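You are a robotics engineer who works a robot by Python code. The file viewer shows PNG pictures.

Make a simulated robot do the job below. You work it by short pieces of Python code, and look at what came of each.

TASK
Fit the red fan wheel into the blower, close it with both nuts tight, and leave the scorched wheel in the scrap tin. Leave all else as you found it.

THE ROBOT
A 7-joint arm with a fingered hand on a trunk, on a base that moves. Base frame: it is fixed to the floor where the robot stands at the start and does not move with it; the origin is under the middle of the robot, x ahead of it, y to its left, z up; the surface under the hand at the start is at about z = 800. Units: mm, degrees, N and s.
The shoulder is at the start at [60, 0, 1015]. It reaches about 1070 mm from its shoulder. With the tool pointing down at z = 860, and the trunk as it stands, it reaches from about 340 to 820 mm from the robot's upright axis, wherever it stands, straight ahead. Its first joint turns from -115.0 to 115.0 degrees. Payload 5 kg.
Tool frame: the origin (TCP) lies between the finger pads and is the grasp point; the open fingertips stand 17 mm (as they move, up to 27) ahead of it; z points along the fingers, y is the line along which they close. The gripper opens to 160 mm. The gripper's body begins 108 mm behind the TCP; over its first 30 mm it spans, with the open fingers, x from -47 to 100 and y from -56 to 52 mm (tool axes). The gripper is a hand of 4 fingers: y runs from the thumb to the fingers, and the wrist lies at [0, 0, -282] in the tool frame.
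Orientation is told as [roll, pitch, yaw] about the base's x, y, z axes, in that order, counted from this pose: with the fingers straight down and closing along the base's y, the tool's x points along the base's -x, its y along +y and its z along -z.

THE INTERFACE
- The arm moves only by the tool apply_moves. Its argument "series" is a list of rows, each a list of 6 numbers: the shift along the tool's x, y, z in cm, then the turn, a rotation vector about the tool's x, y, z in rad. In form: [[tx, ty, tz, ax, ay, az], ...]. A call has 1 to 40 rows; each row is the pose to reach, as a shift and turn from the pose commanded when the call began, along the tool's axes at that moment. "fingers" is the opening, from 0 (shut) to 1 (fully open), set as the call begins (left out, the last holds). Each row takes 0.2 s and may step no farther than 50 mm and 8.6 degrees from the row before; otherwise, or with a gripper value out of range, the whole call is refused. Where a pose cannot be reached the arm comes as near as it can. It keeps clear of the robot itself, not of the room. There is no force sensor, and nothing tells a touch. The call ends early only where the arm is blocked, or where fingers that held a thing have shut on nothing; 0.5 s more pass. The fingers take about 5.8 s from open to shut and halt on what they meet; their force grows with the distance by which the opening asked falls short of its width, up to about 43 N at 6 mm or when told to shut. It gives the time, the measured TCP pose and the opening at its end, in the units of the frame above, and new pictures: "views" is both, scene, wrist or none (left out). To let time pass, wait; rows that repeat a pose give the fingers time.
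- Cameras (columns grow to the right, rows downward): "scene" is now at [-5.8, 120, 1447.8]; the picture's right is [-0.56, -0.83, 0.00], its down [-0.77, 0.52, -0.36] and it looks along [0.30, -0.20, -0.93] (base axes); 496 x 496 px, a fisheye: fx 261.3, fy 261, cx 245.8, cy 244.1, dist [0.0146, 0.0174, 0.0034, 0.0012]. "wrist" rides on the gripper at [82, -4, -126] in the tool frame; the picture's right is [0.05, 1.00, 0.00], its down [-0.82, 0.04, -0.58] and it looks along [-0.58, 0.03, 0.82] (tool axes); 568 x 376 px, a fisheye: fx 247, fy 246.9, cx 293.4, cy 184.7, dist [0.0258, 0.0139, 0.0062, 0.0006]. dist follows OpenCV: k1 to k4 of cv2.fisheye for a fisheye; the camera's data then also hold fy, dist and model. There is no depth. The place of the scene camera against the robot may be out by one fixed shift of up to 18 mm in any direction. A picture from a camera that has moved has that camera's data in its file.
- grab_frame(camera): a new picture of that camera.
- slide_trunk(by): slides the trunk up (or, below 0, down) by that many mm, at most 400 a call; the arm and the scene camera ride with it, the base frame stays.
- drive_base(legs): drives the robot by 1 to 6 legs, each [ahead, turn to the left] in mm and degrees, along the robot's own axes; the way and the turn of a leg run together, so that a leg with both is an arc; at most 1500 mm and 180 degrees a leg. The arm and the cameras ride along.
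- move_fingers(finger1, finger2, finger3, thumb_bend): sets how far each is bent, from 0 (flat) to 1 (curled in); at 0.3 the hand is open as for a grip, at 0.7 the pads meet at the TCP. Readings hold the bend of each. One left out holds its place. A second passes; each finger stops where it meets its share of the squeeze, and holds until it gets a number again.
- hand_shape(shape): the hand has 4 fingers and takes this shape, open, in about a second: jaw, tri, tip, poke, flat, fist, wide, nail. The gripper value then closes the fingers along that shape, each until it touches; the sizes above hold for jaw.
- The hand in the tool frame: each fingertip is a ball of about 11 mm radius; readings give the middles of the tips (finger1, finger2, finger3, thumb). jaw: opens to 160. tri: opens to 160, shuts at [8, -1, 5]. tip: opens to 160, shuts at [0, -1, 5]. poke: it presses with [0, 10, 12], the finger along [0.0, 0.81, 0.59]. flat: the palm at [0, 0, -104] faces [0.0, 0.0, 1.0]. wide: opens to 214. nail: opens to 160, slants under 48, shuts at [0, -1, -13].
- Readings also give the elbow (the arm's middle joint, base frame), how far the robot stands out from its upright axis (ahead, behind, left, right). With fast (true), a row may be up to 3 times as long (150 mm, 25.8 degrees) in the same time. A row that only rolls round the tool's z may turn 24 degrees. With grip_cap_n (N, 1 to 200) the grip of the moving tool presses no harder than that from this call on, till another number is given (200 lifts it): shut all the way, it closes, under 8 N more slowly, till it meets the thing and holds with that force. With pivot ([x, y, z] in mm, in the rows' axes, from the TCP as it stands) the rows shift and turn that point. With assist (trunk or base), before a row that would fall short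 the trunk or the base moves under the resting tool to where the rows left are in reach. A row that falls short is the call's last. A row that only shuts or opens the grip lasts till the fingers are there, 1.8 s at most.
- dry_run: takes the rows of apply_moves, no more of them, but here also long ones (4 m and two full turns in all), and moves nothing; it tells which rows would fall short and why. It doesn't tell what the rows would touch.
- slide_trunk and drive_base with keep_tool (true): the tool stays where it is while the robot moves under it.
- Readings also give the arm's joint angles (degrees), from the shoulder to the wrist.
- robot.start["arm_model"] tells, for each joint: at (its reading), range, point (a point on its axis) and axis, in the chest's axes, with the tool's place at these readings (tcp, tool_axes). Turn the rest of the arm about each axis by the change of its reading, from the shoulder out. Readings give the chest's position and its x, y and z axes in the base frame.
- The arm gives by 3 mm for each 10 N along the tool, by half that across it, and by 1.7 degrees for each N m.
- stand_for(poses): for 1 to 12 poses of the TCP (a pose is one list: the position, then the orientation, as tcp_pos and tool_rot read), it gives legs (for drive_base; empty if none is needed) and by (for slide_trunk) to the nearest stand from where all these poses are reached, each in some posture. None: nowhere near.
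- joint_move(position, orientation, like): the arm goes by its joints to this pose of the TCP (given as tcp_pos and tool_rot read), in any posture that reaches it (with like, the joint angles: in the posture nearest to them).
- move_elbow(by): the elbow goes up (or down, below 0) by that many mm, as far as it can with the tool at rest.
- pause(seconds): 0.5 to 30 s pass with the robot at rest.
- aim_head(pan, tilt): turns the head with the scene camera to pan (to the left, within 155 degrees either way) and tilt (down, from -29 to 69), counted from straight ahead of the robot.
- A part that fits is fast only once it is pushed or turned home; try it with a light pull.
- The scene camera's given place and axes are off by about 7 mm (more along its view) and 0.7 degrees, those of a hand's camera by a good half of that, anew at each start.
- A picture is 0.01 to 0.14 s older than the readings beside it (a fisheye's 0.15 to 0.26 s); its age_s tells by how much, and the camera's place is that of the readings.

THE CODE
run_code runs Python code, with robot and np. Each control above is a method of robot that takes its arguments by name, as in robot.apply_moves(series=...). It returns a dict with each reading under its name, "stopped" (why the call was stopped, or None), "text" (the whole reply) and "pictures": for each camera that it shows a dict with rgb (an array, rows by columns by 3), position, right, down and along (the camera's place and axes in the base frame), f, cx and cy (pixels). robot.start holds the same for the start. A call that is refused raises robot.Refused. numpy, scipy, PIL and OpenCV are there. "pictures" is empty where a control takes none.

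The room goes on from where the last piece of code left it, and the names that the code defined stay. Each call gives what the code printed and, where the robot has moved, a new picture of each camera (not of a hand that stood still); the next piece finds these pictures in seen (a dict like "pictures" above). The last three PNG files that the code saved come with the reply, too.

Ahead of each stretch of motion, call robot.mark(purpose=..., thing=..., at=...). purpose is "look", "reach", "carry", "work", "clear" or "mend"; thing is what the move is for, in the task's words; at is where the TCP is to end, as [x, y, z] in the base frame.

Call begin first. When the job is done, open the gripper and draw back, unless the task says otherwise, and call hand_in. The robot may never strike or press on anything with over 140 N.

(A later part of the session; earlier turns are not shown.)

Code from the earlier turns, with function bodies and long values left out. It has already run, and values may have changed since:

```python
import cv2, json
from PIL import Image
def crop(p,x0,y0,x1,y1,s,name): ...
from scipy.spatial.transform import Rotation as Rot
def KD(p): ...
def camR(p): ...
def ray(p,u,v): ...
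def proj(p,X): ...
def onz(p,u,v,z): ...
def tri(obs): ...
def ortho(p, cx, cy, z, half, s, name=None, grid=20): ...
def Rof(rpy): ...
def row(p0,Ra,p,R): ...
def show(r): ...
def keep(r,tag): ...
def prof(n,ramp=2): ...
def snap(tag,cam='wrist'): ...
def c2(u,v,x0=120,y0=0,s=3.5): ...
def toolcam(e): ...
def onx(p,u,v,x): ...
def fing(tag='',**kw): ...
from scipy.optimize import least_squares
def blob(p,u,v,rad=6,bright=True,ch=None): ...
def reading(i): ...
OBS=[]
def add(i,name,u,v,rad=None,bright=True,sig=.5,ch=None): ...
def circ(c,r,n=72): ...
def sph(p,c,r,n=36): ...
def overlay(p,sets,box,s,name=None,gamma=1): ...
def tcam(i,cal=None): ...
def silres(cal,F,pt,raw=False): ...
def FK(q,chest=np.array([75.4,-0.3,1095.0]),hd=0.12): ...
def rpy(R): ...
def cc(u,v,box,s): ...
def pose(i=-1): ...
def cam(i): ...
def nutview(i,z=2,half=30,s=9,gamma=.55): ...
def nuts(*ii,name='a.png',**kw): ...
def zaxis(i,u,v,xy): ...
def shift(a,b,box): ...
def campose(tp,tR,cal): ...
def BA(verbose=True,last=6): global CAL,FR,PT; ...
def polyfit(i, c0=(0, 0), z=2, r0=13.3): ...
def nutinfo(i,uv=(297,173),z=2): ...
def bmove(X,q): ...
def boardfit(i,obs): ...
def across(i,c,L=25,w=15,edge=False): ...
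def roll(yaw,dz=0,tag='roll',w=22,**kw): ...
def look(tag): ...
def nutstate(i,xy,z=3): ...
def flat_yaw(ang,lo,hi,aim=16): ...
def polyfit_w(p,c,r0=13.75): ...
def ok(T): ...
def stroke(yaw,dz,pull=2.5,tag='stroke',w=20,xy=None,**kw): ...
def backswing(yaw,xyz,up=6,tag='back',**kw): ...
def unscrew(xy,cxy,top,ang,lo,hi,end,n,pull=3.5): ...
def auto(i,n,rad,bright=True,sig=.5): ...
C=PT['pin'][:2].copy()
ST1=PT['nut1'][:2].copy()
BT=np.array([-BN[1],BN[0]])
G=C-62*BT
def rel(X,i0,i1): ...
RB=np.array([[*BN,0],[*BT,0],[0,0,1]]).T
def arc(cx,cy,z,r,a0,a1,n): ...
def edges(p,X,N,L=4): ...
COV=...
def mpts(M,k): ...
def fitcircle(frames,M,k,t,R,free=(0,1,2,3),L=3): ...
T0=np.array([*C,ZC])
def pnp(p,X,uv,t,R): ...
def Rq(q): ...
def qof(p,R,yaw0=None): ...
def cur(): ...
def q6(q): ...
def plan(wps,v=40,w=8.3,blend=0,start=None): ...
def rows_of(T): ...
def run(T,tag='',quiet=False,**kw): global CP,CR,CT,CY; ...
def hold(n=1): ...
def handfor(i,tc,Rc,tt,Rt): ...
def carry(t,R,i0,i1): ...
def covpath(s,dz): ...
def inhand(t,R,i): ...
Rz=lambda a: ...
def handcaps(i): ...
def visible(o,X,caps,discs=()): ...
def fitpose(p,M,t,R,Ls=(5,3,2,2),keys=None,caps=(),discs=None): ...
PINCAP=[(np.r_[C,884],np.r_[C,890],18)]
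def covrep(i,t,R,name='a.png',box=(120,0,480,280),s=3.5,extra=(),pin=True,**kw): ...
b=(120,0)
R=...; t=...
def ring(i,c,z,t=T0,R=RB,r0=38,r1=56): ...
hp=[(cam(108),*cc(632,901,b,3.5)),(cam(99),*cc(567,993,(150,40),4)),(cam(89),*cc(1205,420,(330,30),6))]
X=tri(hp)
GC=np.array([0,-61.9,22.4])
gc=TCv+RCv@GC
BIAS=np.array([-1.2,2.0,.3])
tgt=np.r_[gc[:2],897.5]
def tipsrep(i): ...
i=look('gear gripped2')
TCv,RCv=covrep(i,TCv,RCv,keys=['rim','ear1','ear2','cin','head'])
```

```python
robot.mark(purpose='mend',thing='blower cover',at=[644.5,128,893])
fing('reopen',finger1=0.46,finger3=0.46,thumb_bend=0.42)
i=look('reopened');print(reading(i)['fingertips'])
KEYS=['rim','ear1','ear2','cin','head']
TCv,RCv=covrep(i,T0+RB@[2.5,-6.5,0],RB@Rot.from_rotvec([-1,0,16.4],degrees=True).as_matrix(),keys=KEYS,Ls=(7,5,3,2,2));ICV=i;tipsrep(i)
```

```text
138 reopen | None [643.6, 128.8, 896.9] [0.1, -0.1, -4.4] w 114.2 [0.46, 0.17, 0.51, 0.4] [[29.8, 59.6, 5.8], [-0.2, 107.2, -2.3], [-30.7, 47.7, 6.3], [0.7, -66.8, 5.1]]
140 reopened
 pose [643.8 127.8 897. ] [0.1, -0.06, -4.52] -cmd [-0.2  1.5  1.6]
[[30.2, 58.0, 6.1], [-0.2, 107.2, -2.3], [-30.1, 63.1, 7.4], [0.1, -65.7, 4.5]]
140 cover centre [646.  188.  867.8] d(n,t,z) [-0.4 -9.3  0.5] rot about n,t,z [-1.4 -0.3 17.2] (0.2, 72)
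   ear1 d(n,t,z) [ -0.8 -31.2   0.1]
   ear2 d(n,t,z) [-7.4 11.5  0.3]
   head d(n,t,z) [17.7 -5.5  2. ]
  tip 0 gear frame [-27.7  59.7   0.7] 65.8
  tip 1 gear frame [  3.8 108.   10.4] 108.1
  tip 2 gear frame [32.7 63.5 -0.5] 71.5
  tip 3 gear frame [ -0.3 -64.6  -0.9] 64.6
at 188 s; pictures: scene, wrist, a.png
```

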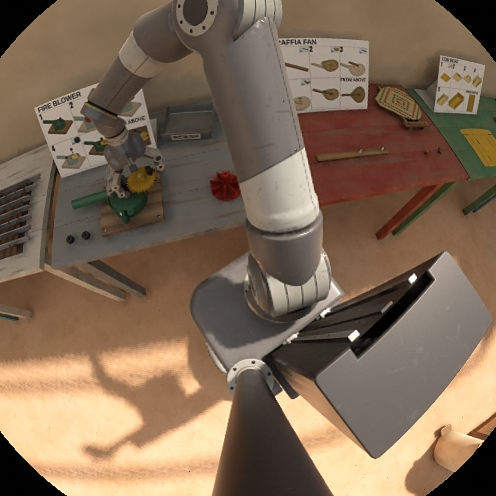

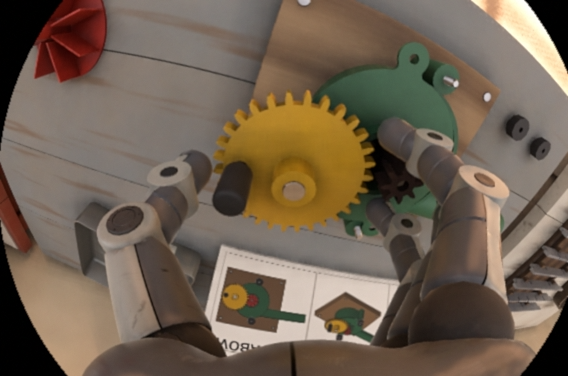

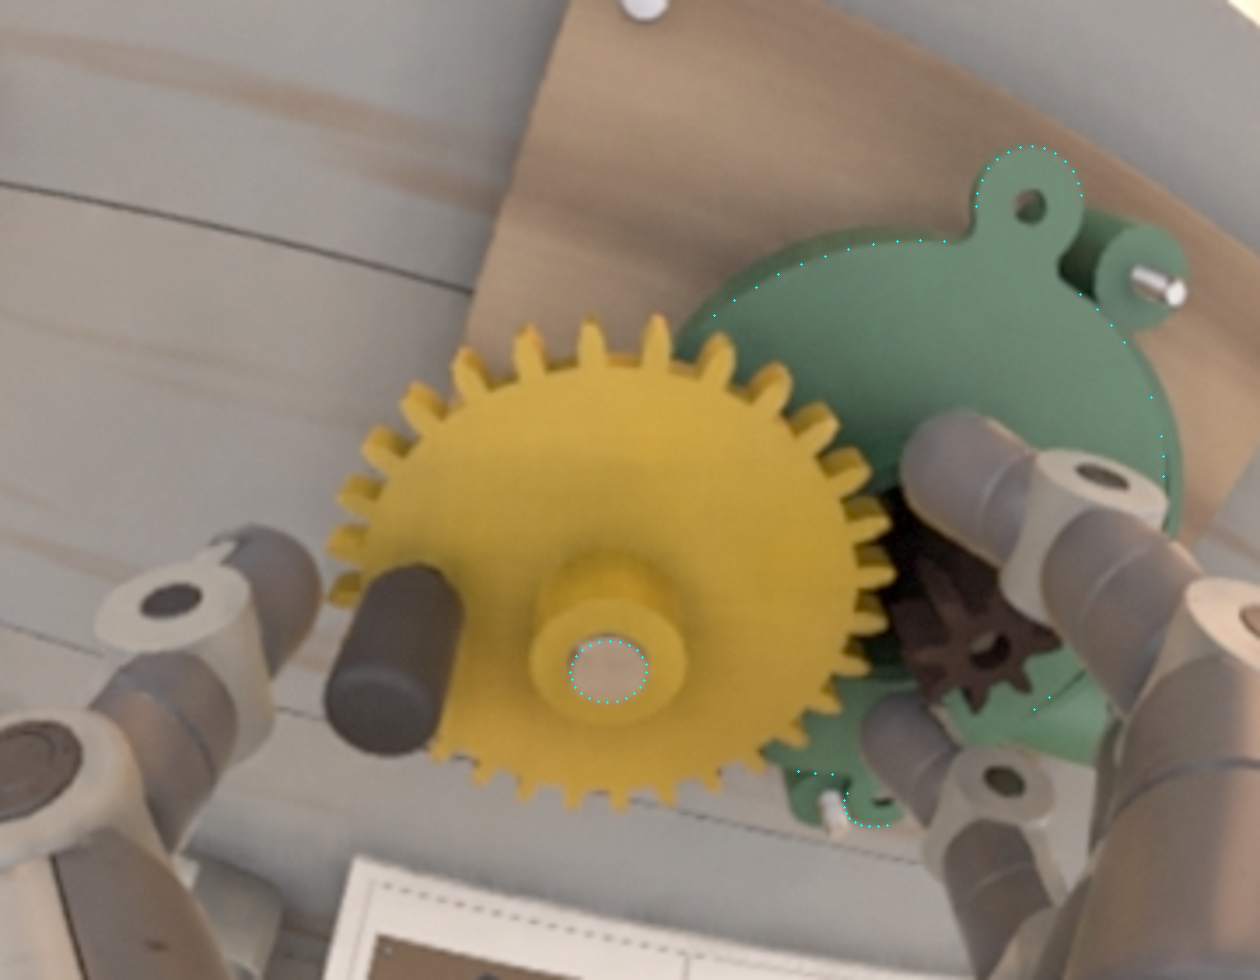

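```python
run(plan([cur()+[-1,-1.2,-3.3,1.2,3,0]],w=3),'lean',grip_cap_n=24)
fing('grip gear',finger1=0.535,finger3=0.535,thumb_bend=0.495)
i=look('gear gripped3');print(reading(i)['fingertips'])
TCv,RCv=covrep(i,TCv,RCv,keys=KEYS,Ls=(7,5,3,2,2));ICV=i;tipsrep(i)
```

```text
141 lean cmd [643.  125.1 892.1  -3.2   3.    0. ] | None [643.2, 126.7, 893.7] [3.3, -0.2, -3.0] w 113.1 [[30.0, 58.7, 5.0], [-0.2, 107.2, -2.3], [-30.3, 58.7, 6.2], [0.1, -65.7, 4.5]] j7 -68.1
142 grip gear | None [643.2, 126.1, 894.5] [3.5, -0.3, -2.9] w 98.4 [0.51, 0.17, 0.5, 0.43] [[30.2, 48.8, 7.2], [-0.2, 107.2, -2.3], [-30.1, 50.9, 6.5], [-0.8, -60.0, 4.8]]
144 gear gripped3
 pose [642.8 125.6 894.2] [3.45, -0.28, -2.94] -cmd [-0.2  0.5  2.1]
[[30.2, 48.8, 7.2], [-0.2, 107.2, -2.3], [-30.5, 50.6, 7.0], [-0.8, -60.0, 4.8]]
144 cover centre [646.2 187.5 867.9] d(n,t,z) [-0.  -9.7  0.6] rot about n,t,z [-1.3 -0.3 17.2] (0.21, 61)
   ear1 d(n,t,z) [ -0.4 -31.6   0.2]
   ear2 d(n,t,z) [-7.  11.1  0.4]
   head d(n,t,z) [18.  -5.9  2. ]
  tip 0 gear frame [-30.4  48.3  -0.7] 57.1
  tip 1 gear frame [ -0.4 105.9  13.8] 105.9
  tip 2 gear frame [30.3 50.5 -0.1] 58.9
  tip 3 gear frame [  1.3 -60.1  -7.3] 60.1
at 191 s; pictures: scene, wrist, a.png
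```

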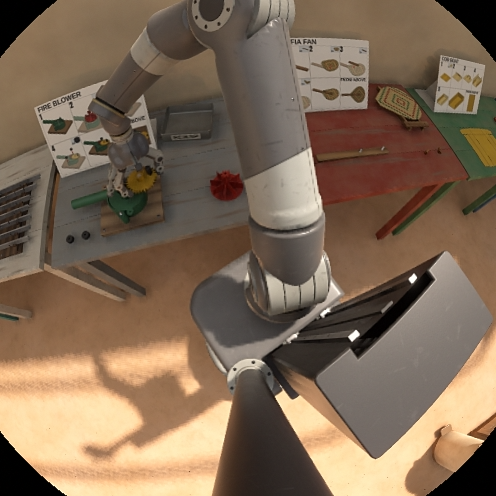

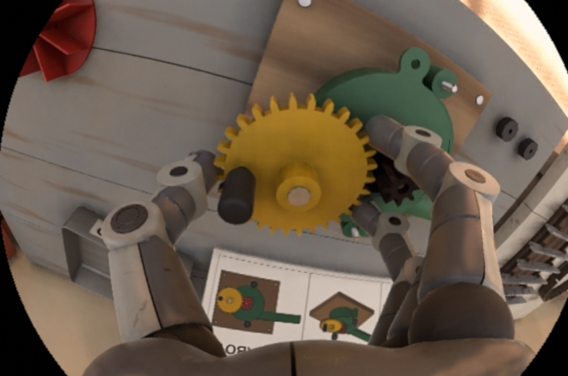

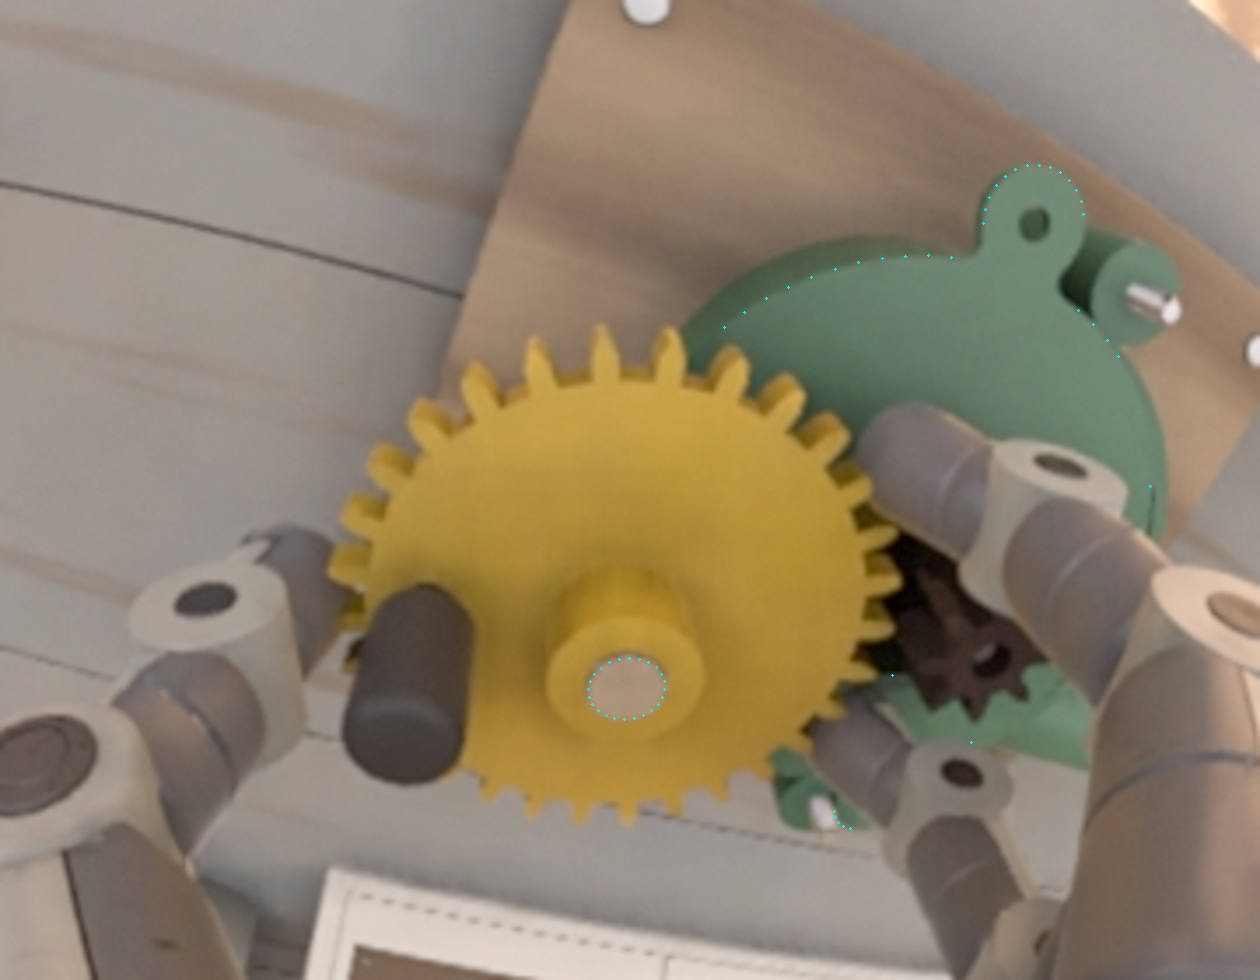

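```python
robot.mark(purpose='carry',thing='blower cover',at=[645,133,912])
print(inhand(TCv,RCv,ICV))
q=cur()
T=[q+np.r_[s*BT,dz,0,tx,0] for s,dz,tx in [(0.5,2,.5),(3,3,1),(6,4,1.2),(7,7,1.2),(7.5,12,1.2),(8,16,1.2),(8,18,1.2)]]
run(T,'lift cover')
i=look('lift3');print(reading(i)['fingertips'])
TCv,RCv=covrep(i,*carry(TCv,RCv,ICV,i),keys=KEYS,Ls=(7,5,3,2,2));ICV=i;tipsrep(i);print(inhand(TCv,RCv,ICV))
```

```text
(array([-0.2, 60.3, 30.1]), array([ 3.9, -3.6, 90.3]))
145 lift cover cmd [645.8 132.6 910.1  -3.2   4.2   0. ] | None [644.7, 133.6, 911.8] [4.1, 0.0, -2.7] w 89.4 [[30.2, 48.8, 7.2], [-0.2, 107.2, -2.3], [-30.5, 50.6, 7.0], [0.2, -50.5, 5.4]] j7 -70.4
147 lift3
 pose [645.9 133.8 910.8] [4.29, 0.15, -2.77] -cmd [0.1 1.2 0.7]
[[30.1, 47.6, 6.1], [-0.2, 107.2, -2.3], [-30.3, 49.5, 6.7], [-0.2, -52.8, 5.4]]
147 cover centre [646.3 194.5 885.7] d(n,t,z) [-2.4 -3.1 18.4] rot about n,t,z [-2.7  0.  16.2] (0.79, 33)
   ear1 d(n,t,z) [ -2.9 -23.7  18.4]
   ear2 d(n,t,z) [-8.8 16.5 17.3]
   head d(n,t,z) [14.7  1.5 21.3]
  tip 0 gear frame [-27.4  47.4  -0.6] 54.8
  tip 1 gear frame [  1.3 106.4  15.1] 106.4
  tip 2 gear frame [33.  51.  -0.6] 60.7
  tip 3 gear frame [  5.6 -51.5 -11.9] 51.8
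(array([ 2.5, 58.6, 29.5]), array([ 5.7, -5.3, 91.4]))
at 193 s; pictures: scene, wrist, a.png
```

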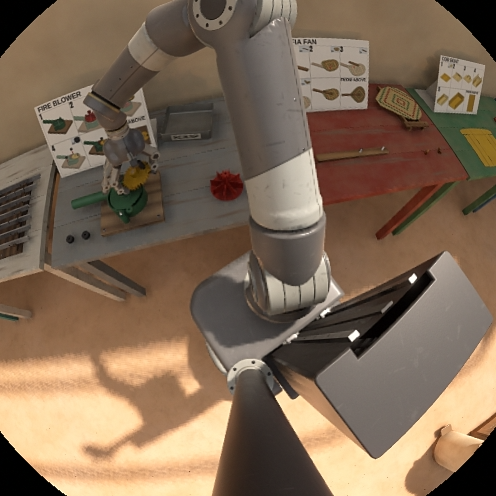

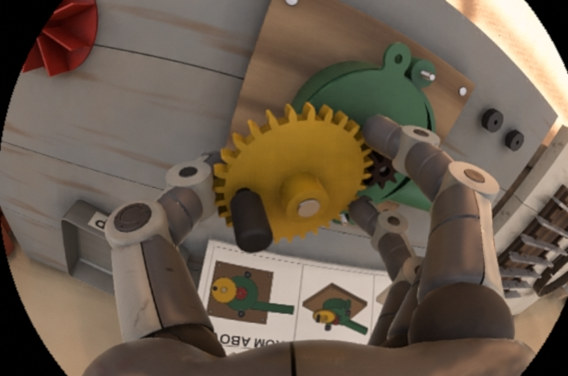

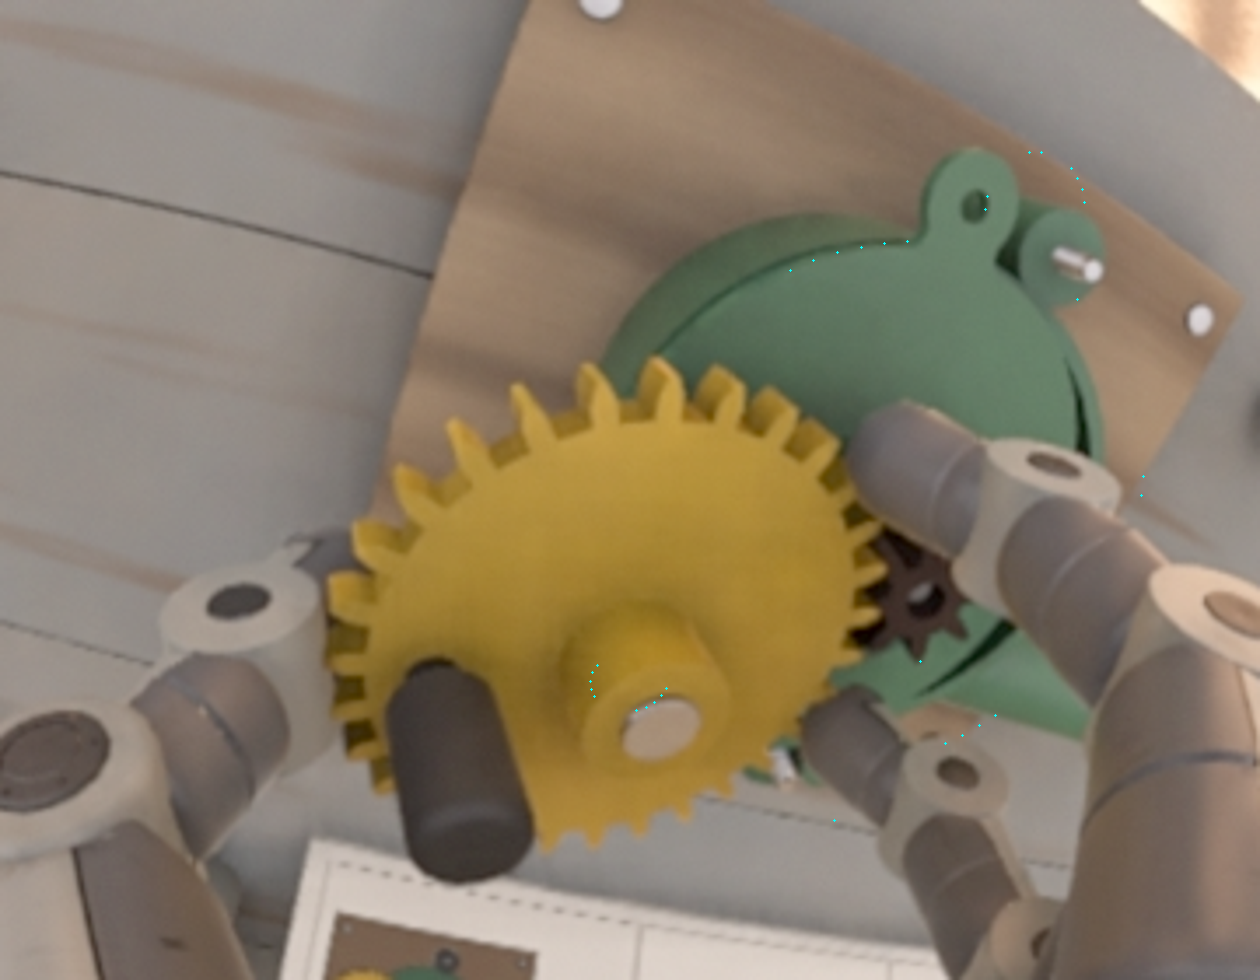

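```python
def multifit(i,t0,R0_,uvs,**kw):
    X=[COV[k][:3] if isinstance(k,str) else k for k in uvs];t,R=pnp(cam(i),X,list(uvs.values()),t0,R0_);return covrep(i,t,R,**kw)
b=(120,0)
t0=T0+RB@[0,-8,8];R_=RB@Rot.from_rotvec([-13,-3,17],degrees=True).as_matrix()
TCv,RCv=multifit(147,t0,R_,{'ear1':cc(976,206,b,3.5),'head':cc(662,729,b,3.5),(1.,-95.4,60.6):cc(472,840,b,3.5)},keys=['rim','ear1','head'],Ls=(5,3,2,2));ICV=147;tipsrep(147)
rimb=(circ([0,-.5,-3.3],63.3,24)@RCv.T+TCv);print('rim bottom z',rimb[:,2].round(1));print('rim radius',np.hypot(*(rimb[:,:2]-C).T).round(1))
overlay(cam(147),[circ([*C,863.5],59.3),circ([*C,863.5],63.3)],(280,30,460,230),6,'b.png',gamma=.6)
overlay(cam(123),[circ([*C,863.5],59.3),circ([*C,863.5],63.3),circ([*ST1,863.5],9.5,20),circ([*ST1,875.5],2.5,8)],(190,0,440,120),5,'c.png',gamma=.6);
```

```text
147 cover centre [649.3 192.9 882. ] d(n,t,z) [ 1.  -3.5 14.7] rot about n,t,z [-9.5 -3.1 21.5] (0.3, 50)
   ear1 d(n,t,z) [  1.7 -31.2  11.1]
   ear2 d(n,t,z) [-8.7 22.2 14. ]
   head d(n,t,z) [19.8  8.3 24.7]
  tip 0 gear frame [-30.8  48.3   2.6] 57.3
  tip 1 gear frame [  3.8 101.9  24.2] 102.0
  tip 2 gear frame [29.6 46.4  0.4] 55.0
  tip 3 gear frame [ -7.6 -51.  -22.1] 51.6
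rim bottom z [880.2 877.3 874.6 872.1 870.1 868.7 868.  868.  868.8 870.2 872.2 874.7
 877.5 880.3 883.1 885.5 887.5 888.9 889.7 889.6 888.9 887.4 885.4 882.9]
rim radius [63.1 61.9 60.7 59.5 58.5 57.9 57.7 57.9 58.7 59.8 61.1 62.5 63.8 65.
 65.9 66.5 66.9 67.1 67.1 66.8 66.4 65.9 65.1 64.2]
at 193 s; pictures: a.png, b.png, c.png
```

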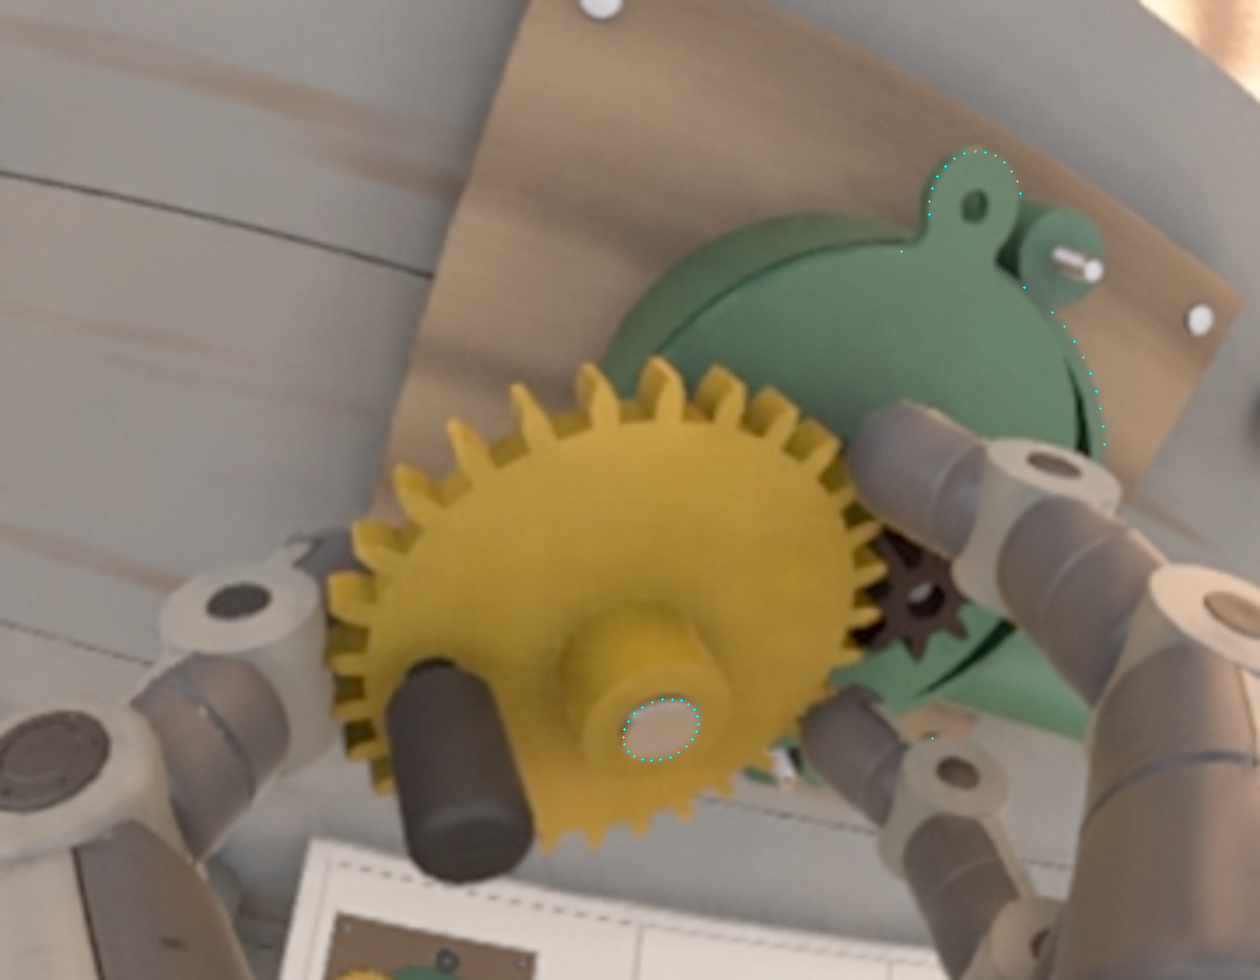

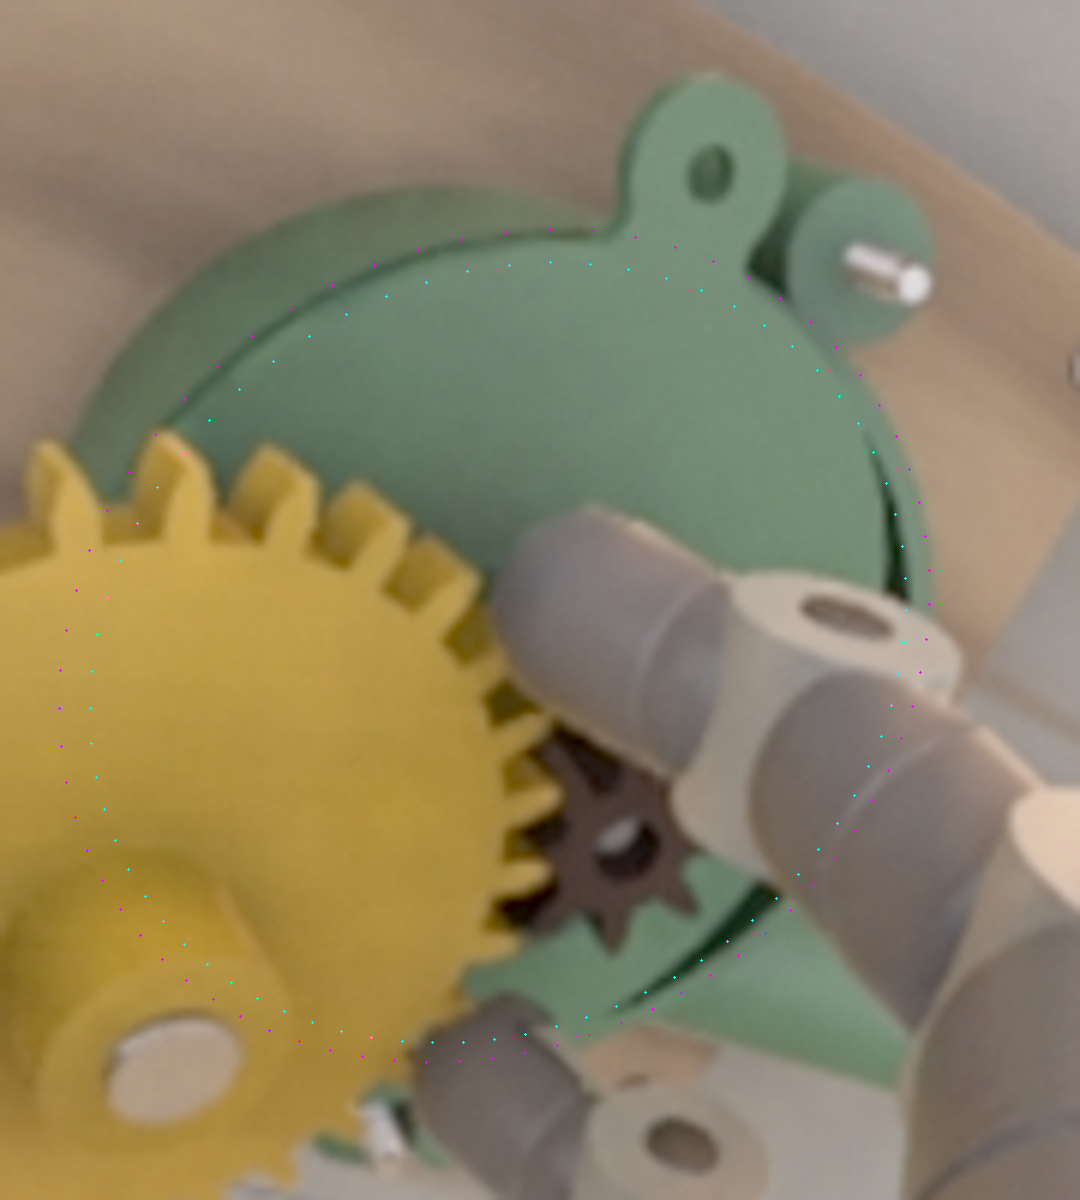

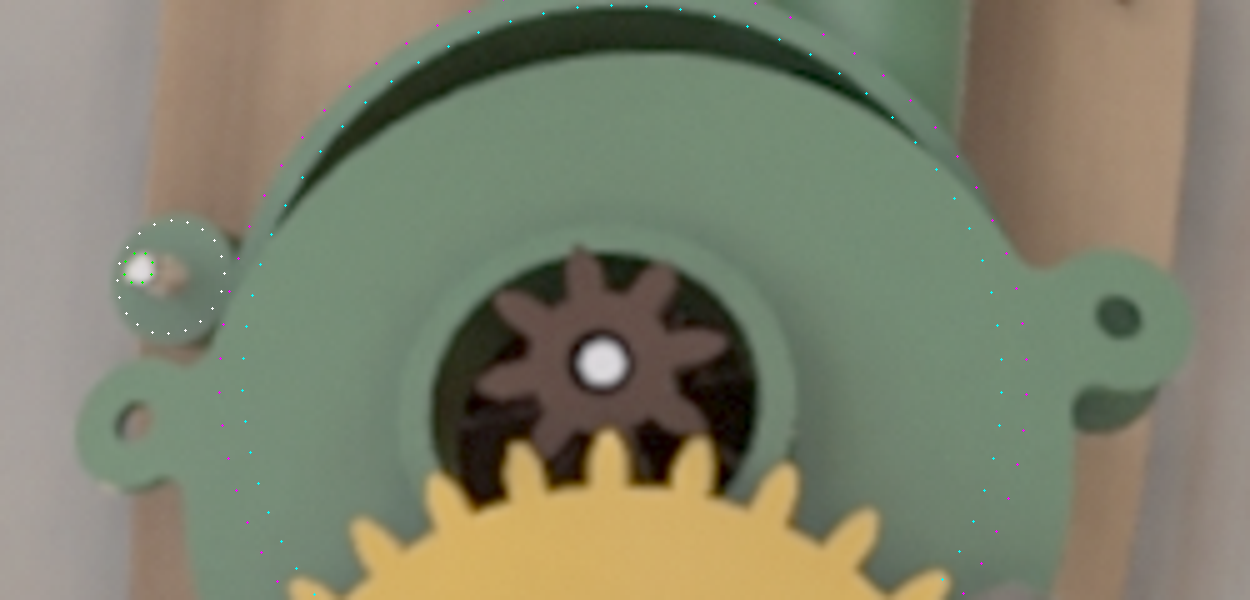

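```python
def manfit(i,t,R,pts,rim=(),root=()):
    p=cam(i);X=np.array([COV[k][:3] if isinstance(k,str) else k for k in pts],float);uv=np.array(list(pts.values()))
    def oncirc(tt,RR,q,c,r):
        d=RR.T@ray(p,*q);o=RR.T@(p['position']-tt);Y=o+d*(c[2]-o[2])/d[2];return np.hypot(*(Y-c)[:2])-r
    def f(d):
        RR=Rot.from_rotvec(d[3:],degrees=True).as_matrix()@R;tt=t+d[:3]
        return np.r_[(proj(p,X@RR.T+tt)-uv).ravel(),[oncirc(tt,RR,q,np.array(COV['rim'][:3]),COV['rim'][3]) for q in rim],[oncirc(tt,RR,q,np.array([0,-61.9,26.3]),44.3) for q in root]]
    s=least_squares(f,np.zeros(6));print(s.fun);return t+s.x[:3],Rot.from_rotvec(s.x[3:],degrees=True).as_matrix()@R
b2=(280,30)
t,R=manfit(147,TCv,RCv,{'ear1':cc(711,173,b2,6),'head':cc(175,1069,b2,6)},
  rim=[cc(*q,b2,6) for q in [(868,440),(882,510),(886,580),(760,890),(700,945),(640,992),(200,398),(300,322),(420,265),(560,240),(770,292)]],
  root=[cc(*q,b,3.5) for q in [(370,608),(395,535),(445,488),(508,450),(568,430),(635,420),(697,424),(750,436)]])
print('d',RB.T@(t-T0),Rot.from_matrix(RB.T@R).as_rotvec(degrees=True))
TCv,RCv=covrep(147,t,R,keys=['rim','ear1','head'],Ls=(1.5,1.2));tipsrep(147)
rimb=(circ([0,-.5,-3.3],63.3,24)@RCv.T+TCv);print('rim bottom z',rimb[:,2].round(1));print('rim radius',np.hypot(*(rimb[:,:2]-C).T).round(1))
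col=(circ([0,-.7,12.6],21.5,12)@RCv.T+TCv);print('collar z',col[:,2].round(1),'radius',np.hypot(*(col[:,:2]-C).T).round(1))
for i,uv in [(133,cc(988,634,b,3.5)),(137,cc(999,643,b,3.5)),(140,cc(990,650,b,3.5)),(144,cc(992,658,b,3.5)),(147,cc(627,850,b2,6))]: print(i,zaxis(i,*uv,C))
```

```text
[-0.5 -0.9 -1.7  0.4 -0.4 -0.6 -0.1  1.7 -0.2 -1.1  1.4  1.   0.5 -0.1
  0.5 -0.5  1.6  1.   0.4 -0.4 -1.  -1.4 -1.1]
d [ 1.  -7.9 10.1] [-13.9   1.1  19.6]
147 cover centre [648.1 188.6 877.9] d(n,t,z) [ 1.4 -8.  10.6] rot about n,t,z [-14.8   0.6  18.8] (0.25, 52)
   ear1 d(n,t,z) [  1.3 -31.9  11.2]
   ear2 d(n,t,z) [-6.5 13.9  3.7]
   head d(n,t,z) [19.9  8.3 24.6]
  tip 0 gear frame [-31.3  48.5   4. ] 57.7
  tip 1 gear frame [ -0.8 101.4  32.4] 101.4
  tip 2 gear frame [29.1 48.9  6.7] 56.9
  tip 3 gear frame [ -2.1 -47.6 -26.3] 47.7
rim bottom z [871.5 867.6 864.1 861.3 859.5 858.7 859.  860.4 862.8 866.  869.7 873.9
 878.  882.  885.5 888.2 890.1 890.8 890.5 889.2 886.8 883.6 879.8 875.7]
rim radius [62.5 59.8 57.1 54.6 52.7 51.8 52.  53.2 55.2 57.7 60.4 63.  65.3 67.2
 68.6 69.7 70.3 70.7 70.7 70.4 69.7 68.6 67.  65. ]
collar z [889.1 886.6 885.  884.9 886.1 888.5 891.3 893.8 895.4 895.6 894.3 891.9] radius [21.6 18.5 15.9 15.3 17.  19.9 22.8 24.9 26.1 26.4 25.8 24.2]
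133 (array([649.6, 196.6, 899.3]), array([-0.,  0.]))
137 (array([650. , 196.1, 902.6]), array([ 0.3, -0.4]))
140 (array([649.6, 196.6, 899.5]), array([-0. ,  0.1]))
144 (array([649.8, 196.4, 899.1]), array([ 0.2, -0.2]))
147 (array([649.9, 196.3, 900.8]), array([ 0.3, -0.3]))
at 193 s; pictures: a.png
```

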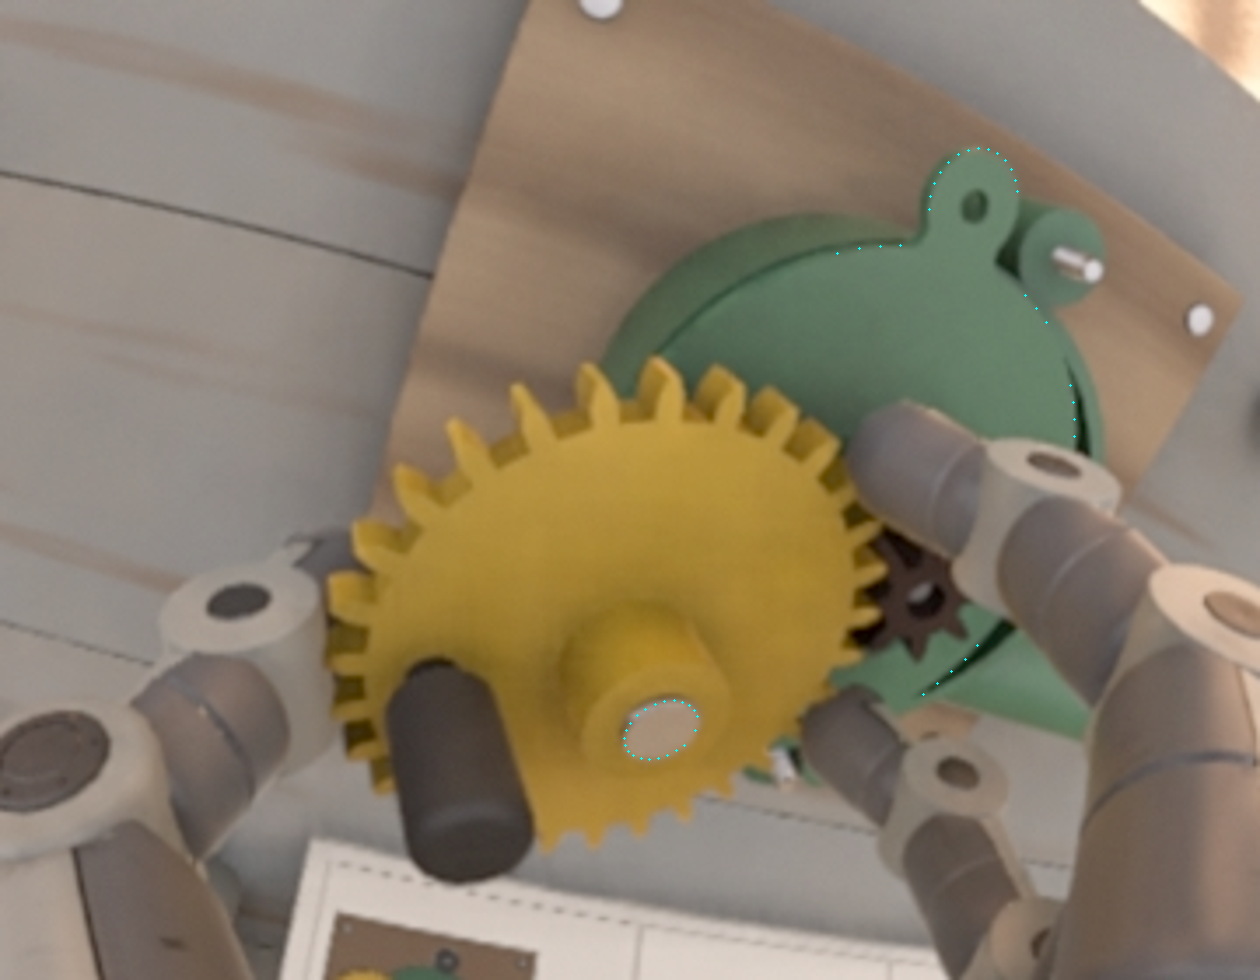

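```python
q=cur();lo=q+np.r_[-1.5*BT,-16,0,-1,0]
T=np.vstack([[q+(lo-q)*s for s in (.4,.75,.9,.96,1)],[lo+[0,0,dz,0,tx,0] for dz,tx in [(0.3,-.3),(1,-.8),(3,-1.5)]]])
g=C+11.5*np.array([np.sin(np.radians(-2)),-np.cos(np.radians(-2))])-BIAS[:2]
T2=plan([[*lo[:2],921,-4],[g[0],g[1]-15,940,-50],[*g,928,-92]],start=T[-1],blend=10,v=15)
robot.mark(purpose='mend',thing='blower cover',at=T2[-1,:3].tolist())
run(ok(np.vstack([T,T2[:4]])),'lay',fingers=1.0)
print(T2[:5])
i=look('laid2');print(reading(i)['fingertips'])
t=T0+RB@[0,-2,0];R=RB@Rz(18.5)
overlay(cam(i),[mpts(COV,k)[0]@R.T+t for k in COV],(120,0,480,280),3.5,'a.png',gamma=.7);
```

```text
148 lay cmd [646.9 142.8 927.  -18.4   0.    0. ] | None [645.1, 144.5, 926.2] [0.0, 0.0, -18.5] w 158.6 [[29.6, 89.8, 5.3], [-0.2, 91.2, 5.5], [-29.5, 89.8, 5.5], [0.1, -91.9, 4.8]] j7 -54.0
[[645.3 131.2 902.   -3.4   1.3   0. ]
 [645.3 131.2 911.9  -3.8   0.7   0. ]
 [646.  136.2 923.  -10.3   0.    0. ]
 [646.9 142.8 927.  -18.4   0.    0. ]
 [647.8 149.3 930.3 -26.6   0.    0. ]]
150 laid2
 pose [645.9 144.9 927. ] [0.0, -0.1, -18.37] -cmd [-1.   2.1 -0. ]
[[29.6, 89.8, 5.3], [-0.2, 91.2, 5.5], [-29.5, 89.8, 5.5], [0.1, -91.9, 4.8]]
at 196 s; pictures: scene, wrist, a.png
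```

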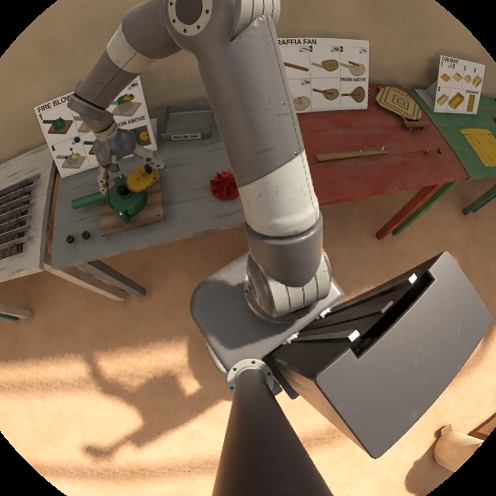

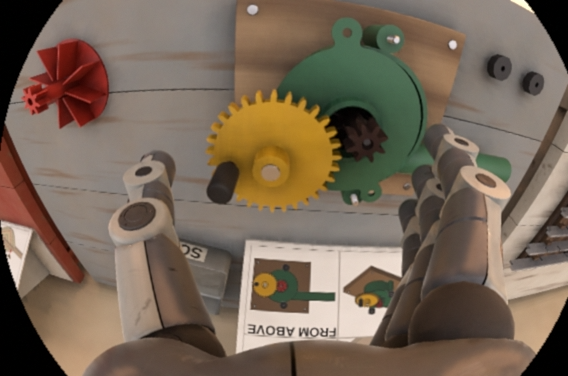

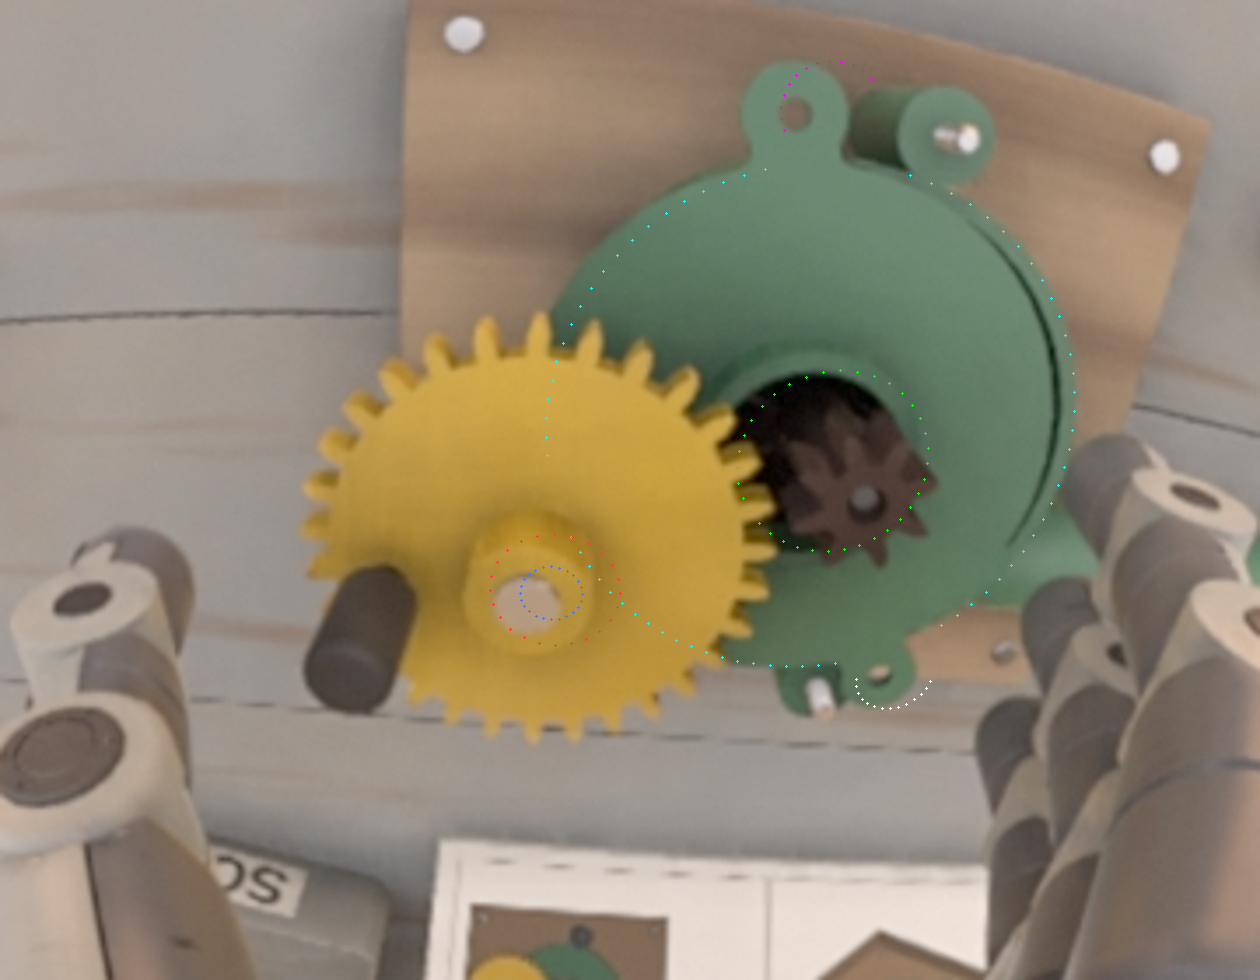

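```python
b=(120,0)
t,R=manfit(150,T0+RB@[0,-9,0],RB@Rz(19),{'ear1':cc(795,114,b,3.5),'ear2':cc(880,673,b,3.5),'head':cc(526,605,b,3.5)},rim=[cc(*q,b,3.5) for q in [(1053,400),(1025,280),(1030,515)]])
TCv,RCv=covrep(150,t,R,keys=KEYS,Ls=(2,1.5,1.5));ICV=150
RW=PT['red'][:2].copy()
X=tri([(cam(0),*[o for o in OBS if o[:2]==(0,'red')][0][2:4]),(cam(1),*[o for o in OBS if o[:2]==(1,'red')][0][2:4]),(cam(150),29,101.5)]);print(X)
sets=[circ([*RW,802],54),circ([*RW,838],53),circ([*RW,878],16,32),circ([*RW,864],16,32),circ([*RW,850],9,16)]
Image.fromarray(np.hstack([overlay(cam(150),sets,(10,30,120,140),6,gamma=.7),overlay(cam(108),sets,(230,250,320,340),660/90,gamma=.7)])).save('b.png')
overlay(cam(0),sets,(165,20,295,145),8,'c.png',gamma=.7);
```

```text
[ 0.4 -0.   0.7  0.1 -0.4  0.1 -0.7  0.7  0.9]
150 cover centre [647.8 188.7 867.7] d(n,t,z) [ 1.  -8.   0.4] rot about n,t,z [-1.   0.2 20. ] (0.2, 102)
   ear1 d(n,t,z) [  1.2 -33.4   0.6]
   ear2 d(n,t,z) [-7.6 15.9 -0.2]
   head d(n,t,z) [22.3 -3.5  1.4]
(array([515.6, -99.9, 873.9]), [array([-0.1,  0.3]), array([ 0., -0.]), array([ 0. , -0.2])])
at 196 s; pictures: a.png, b.png, c.png
```

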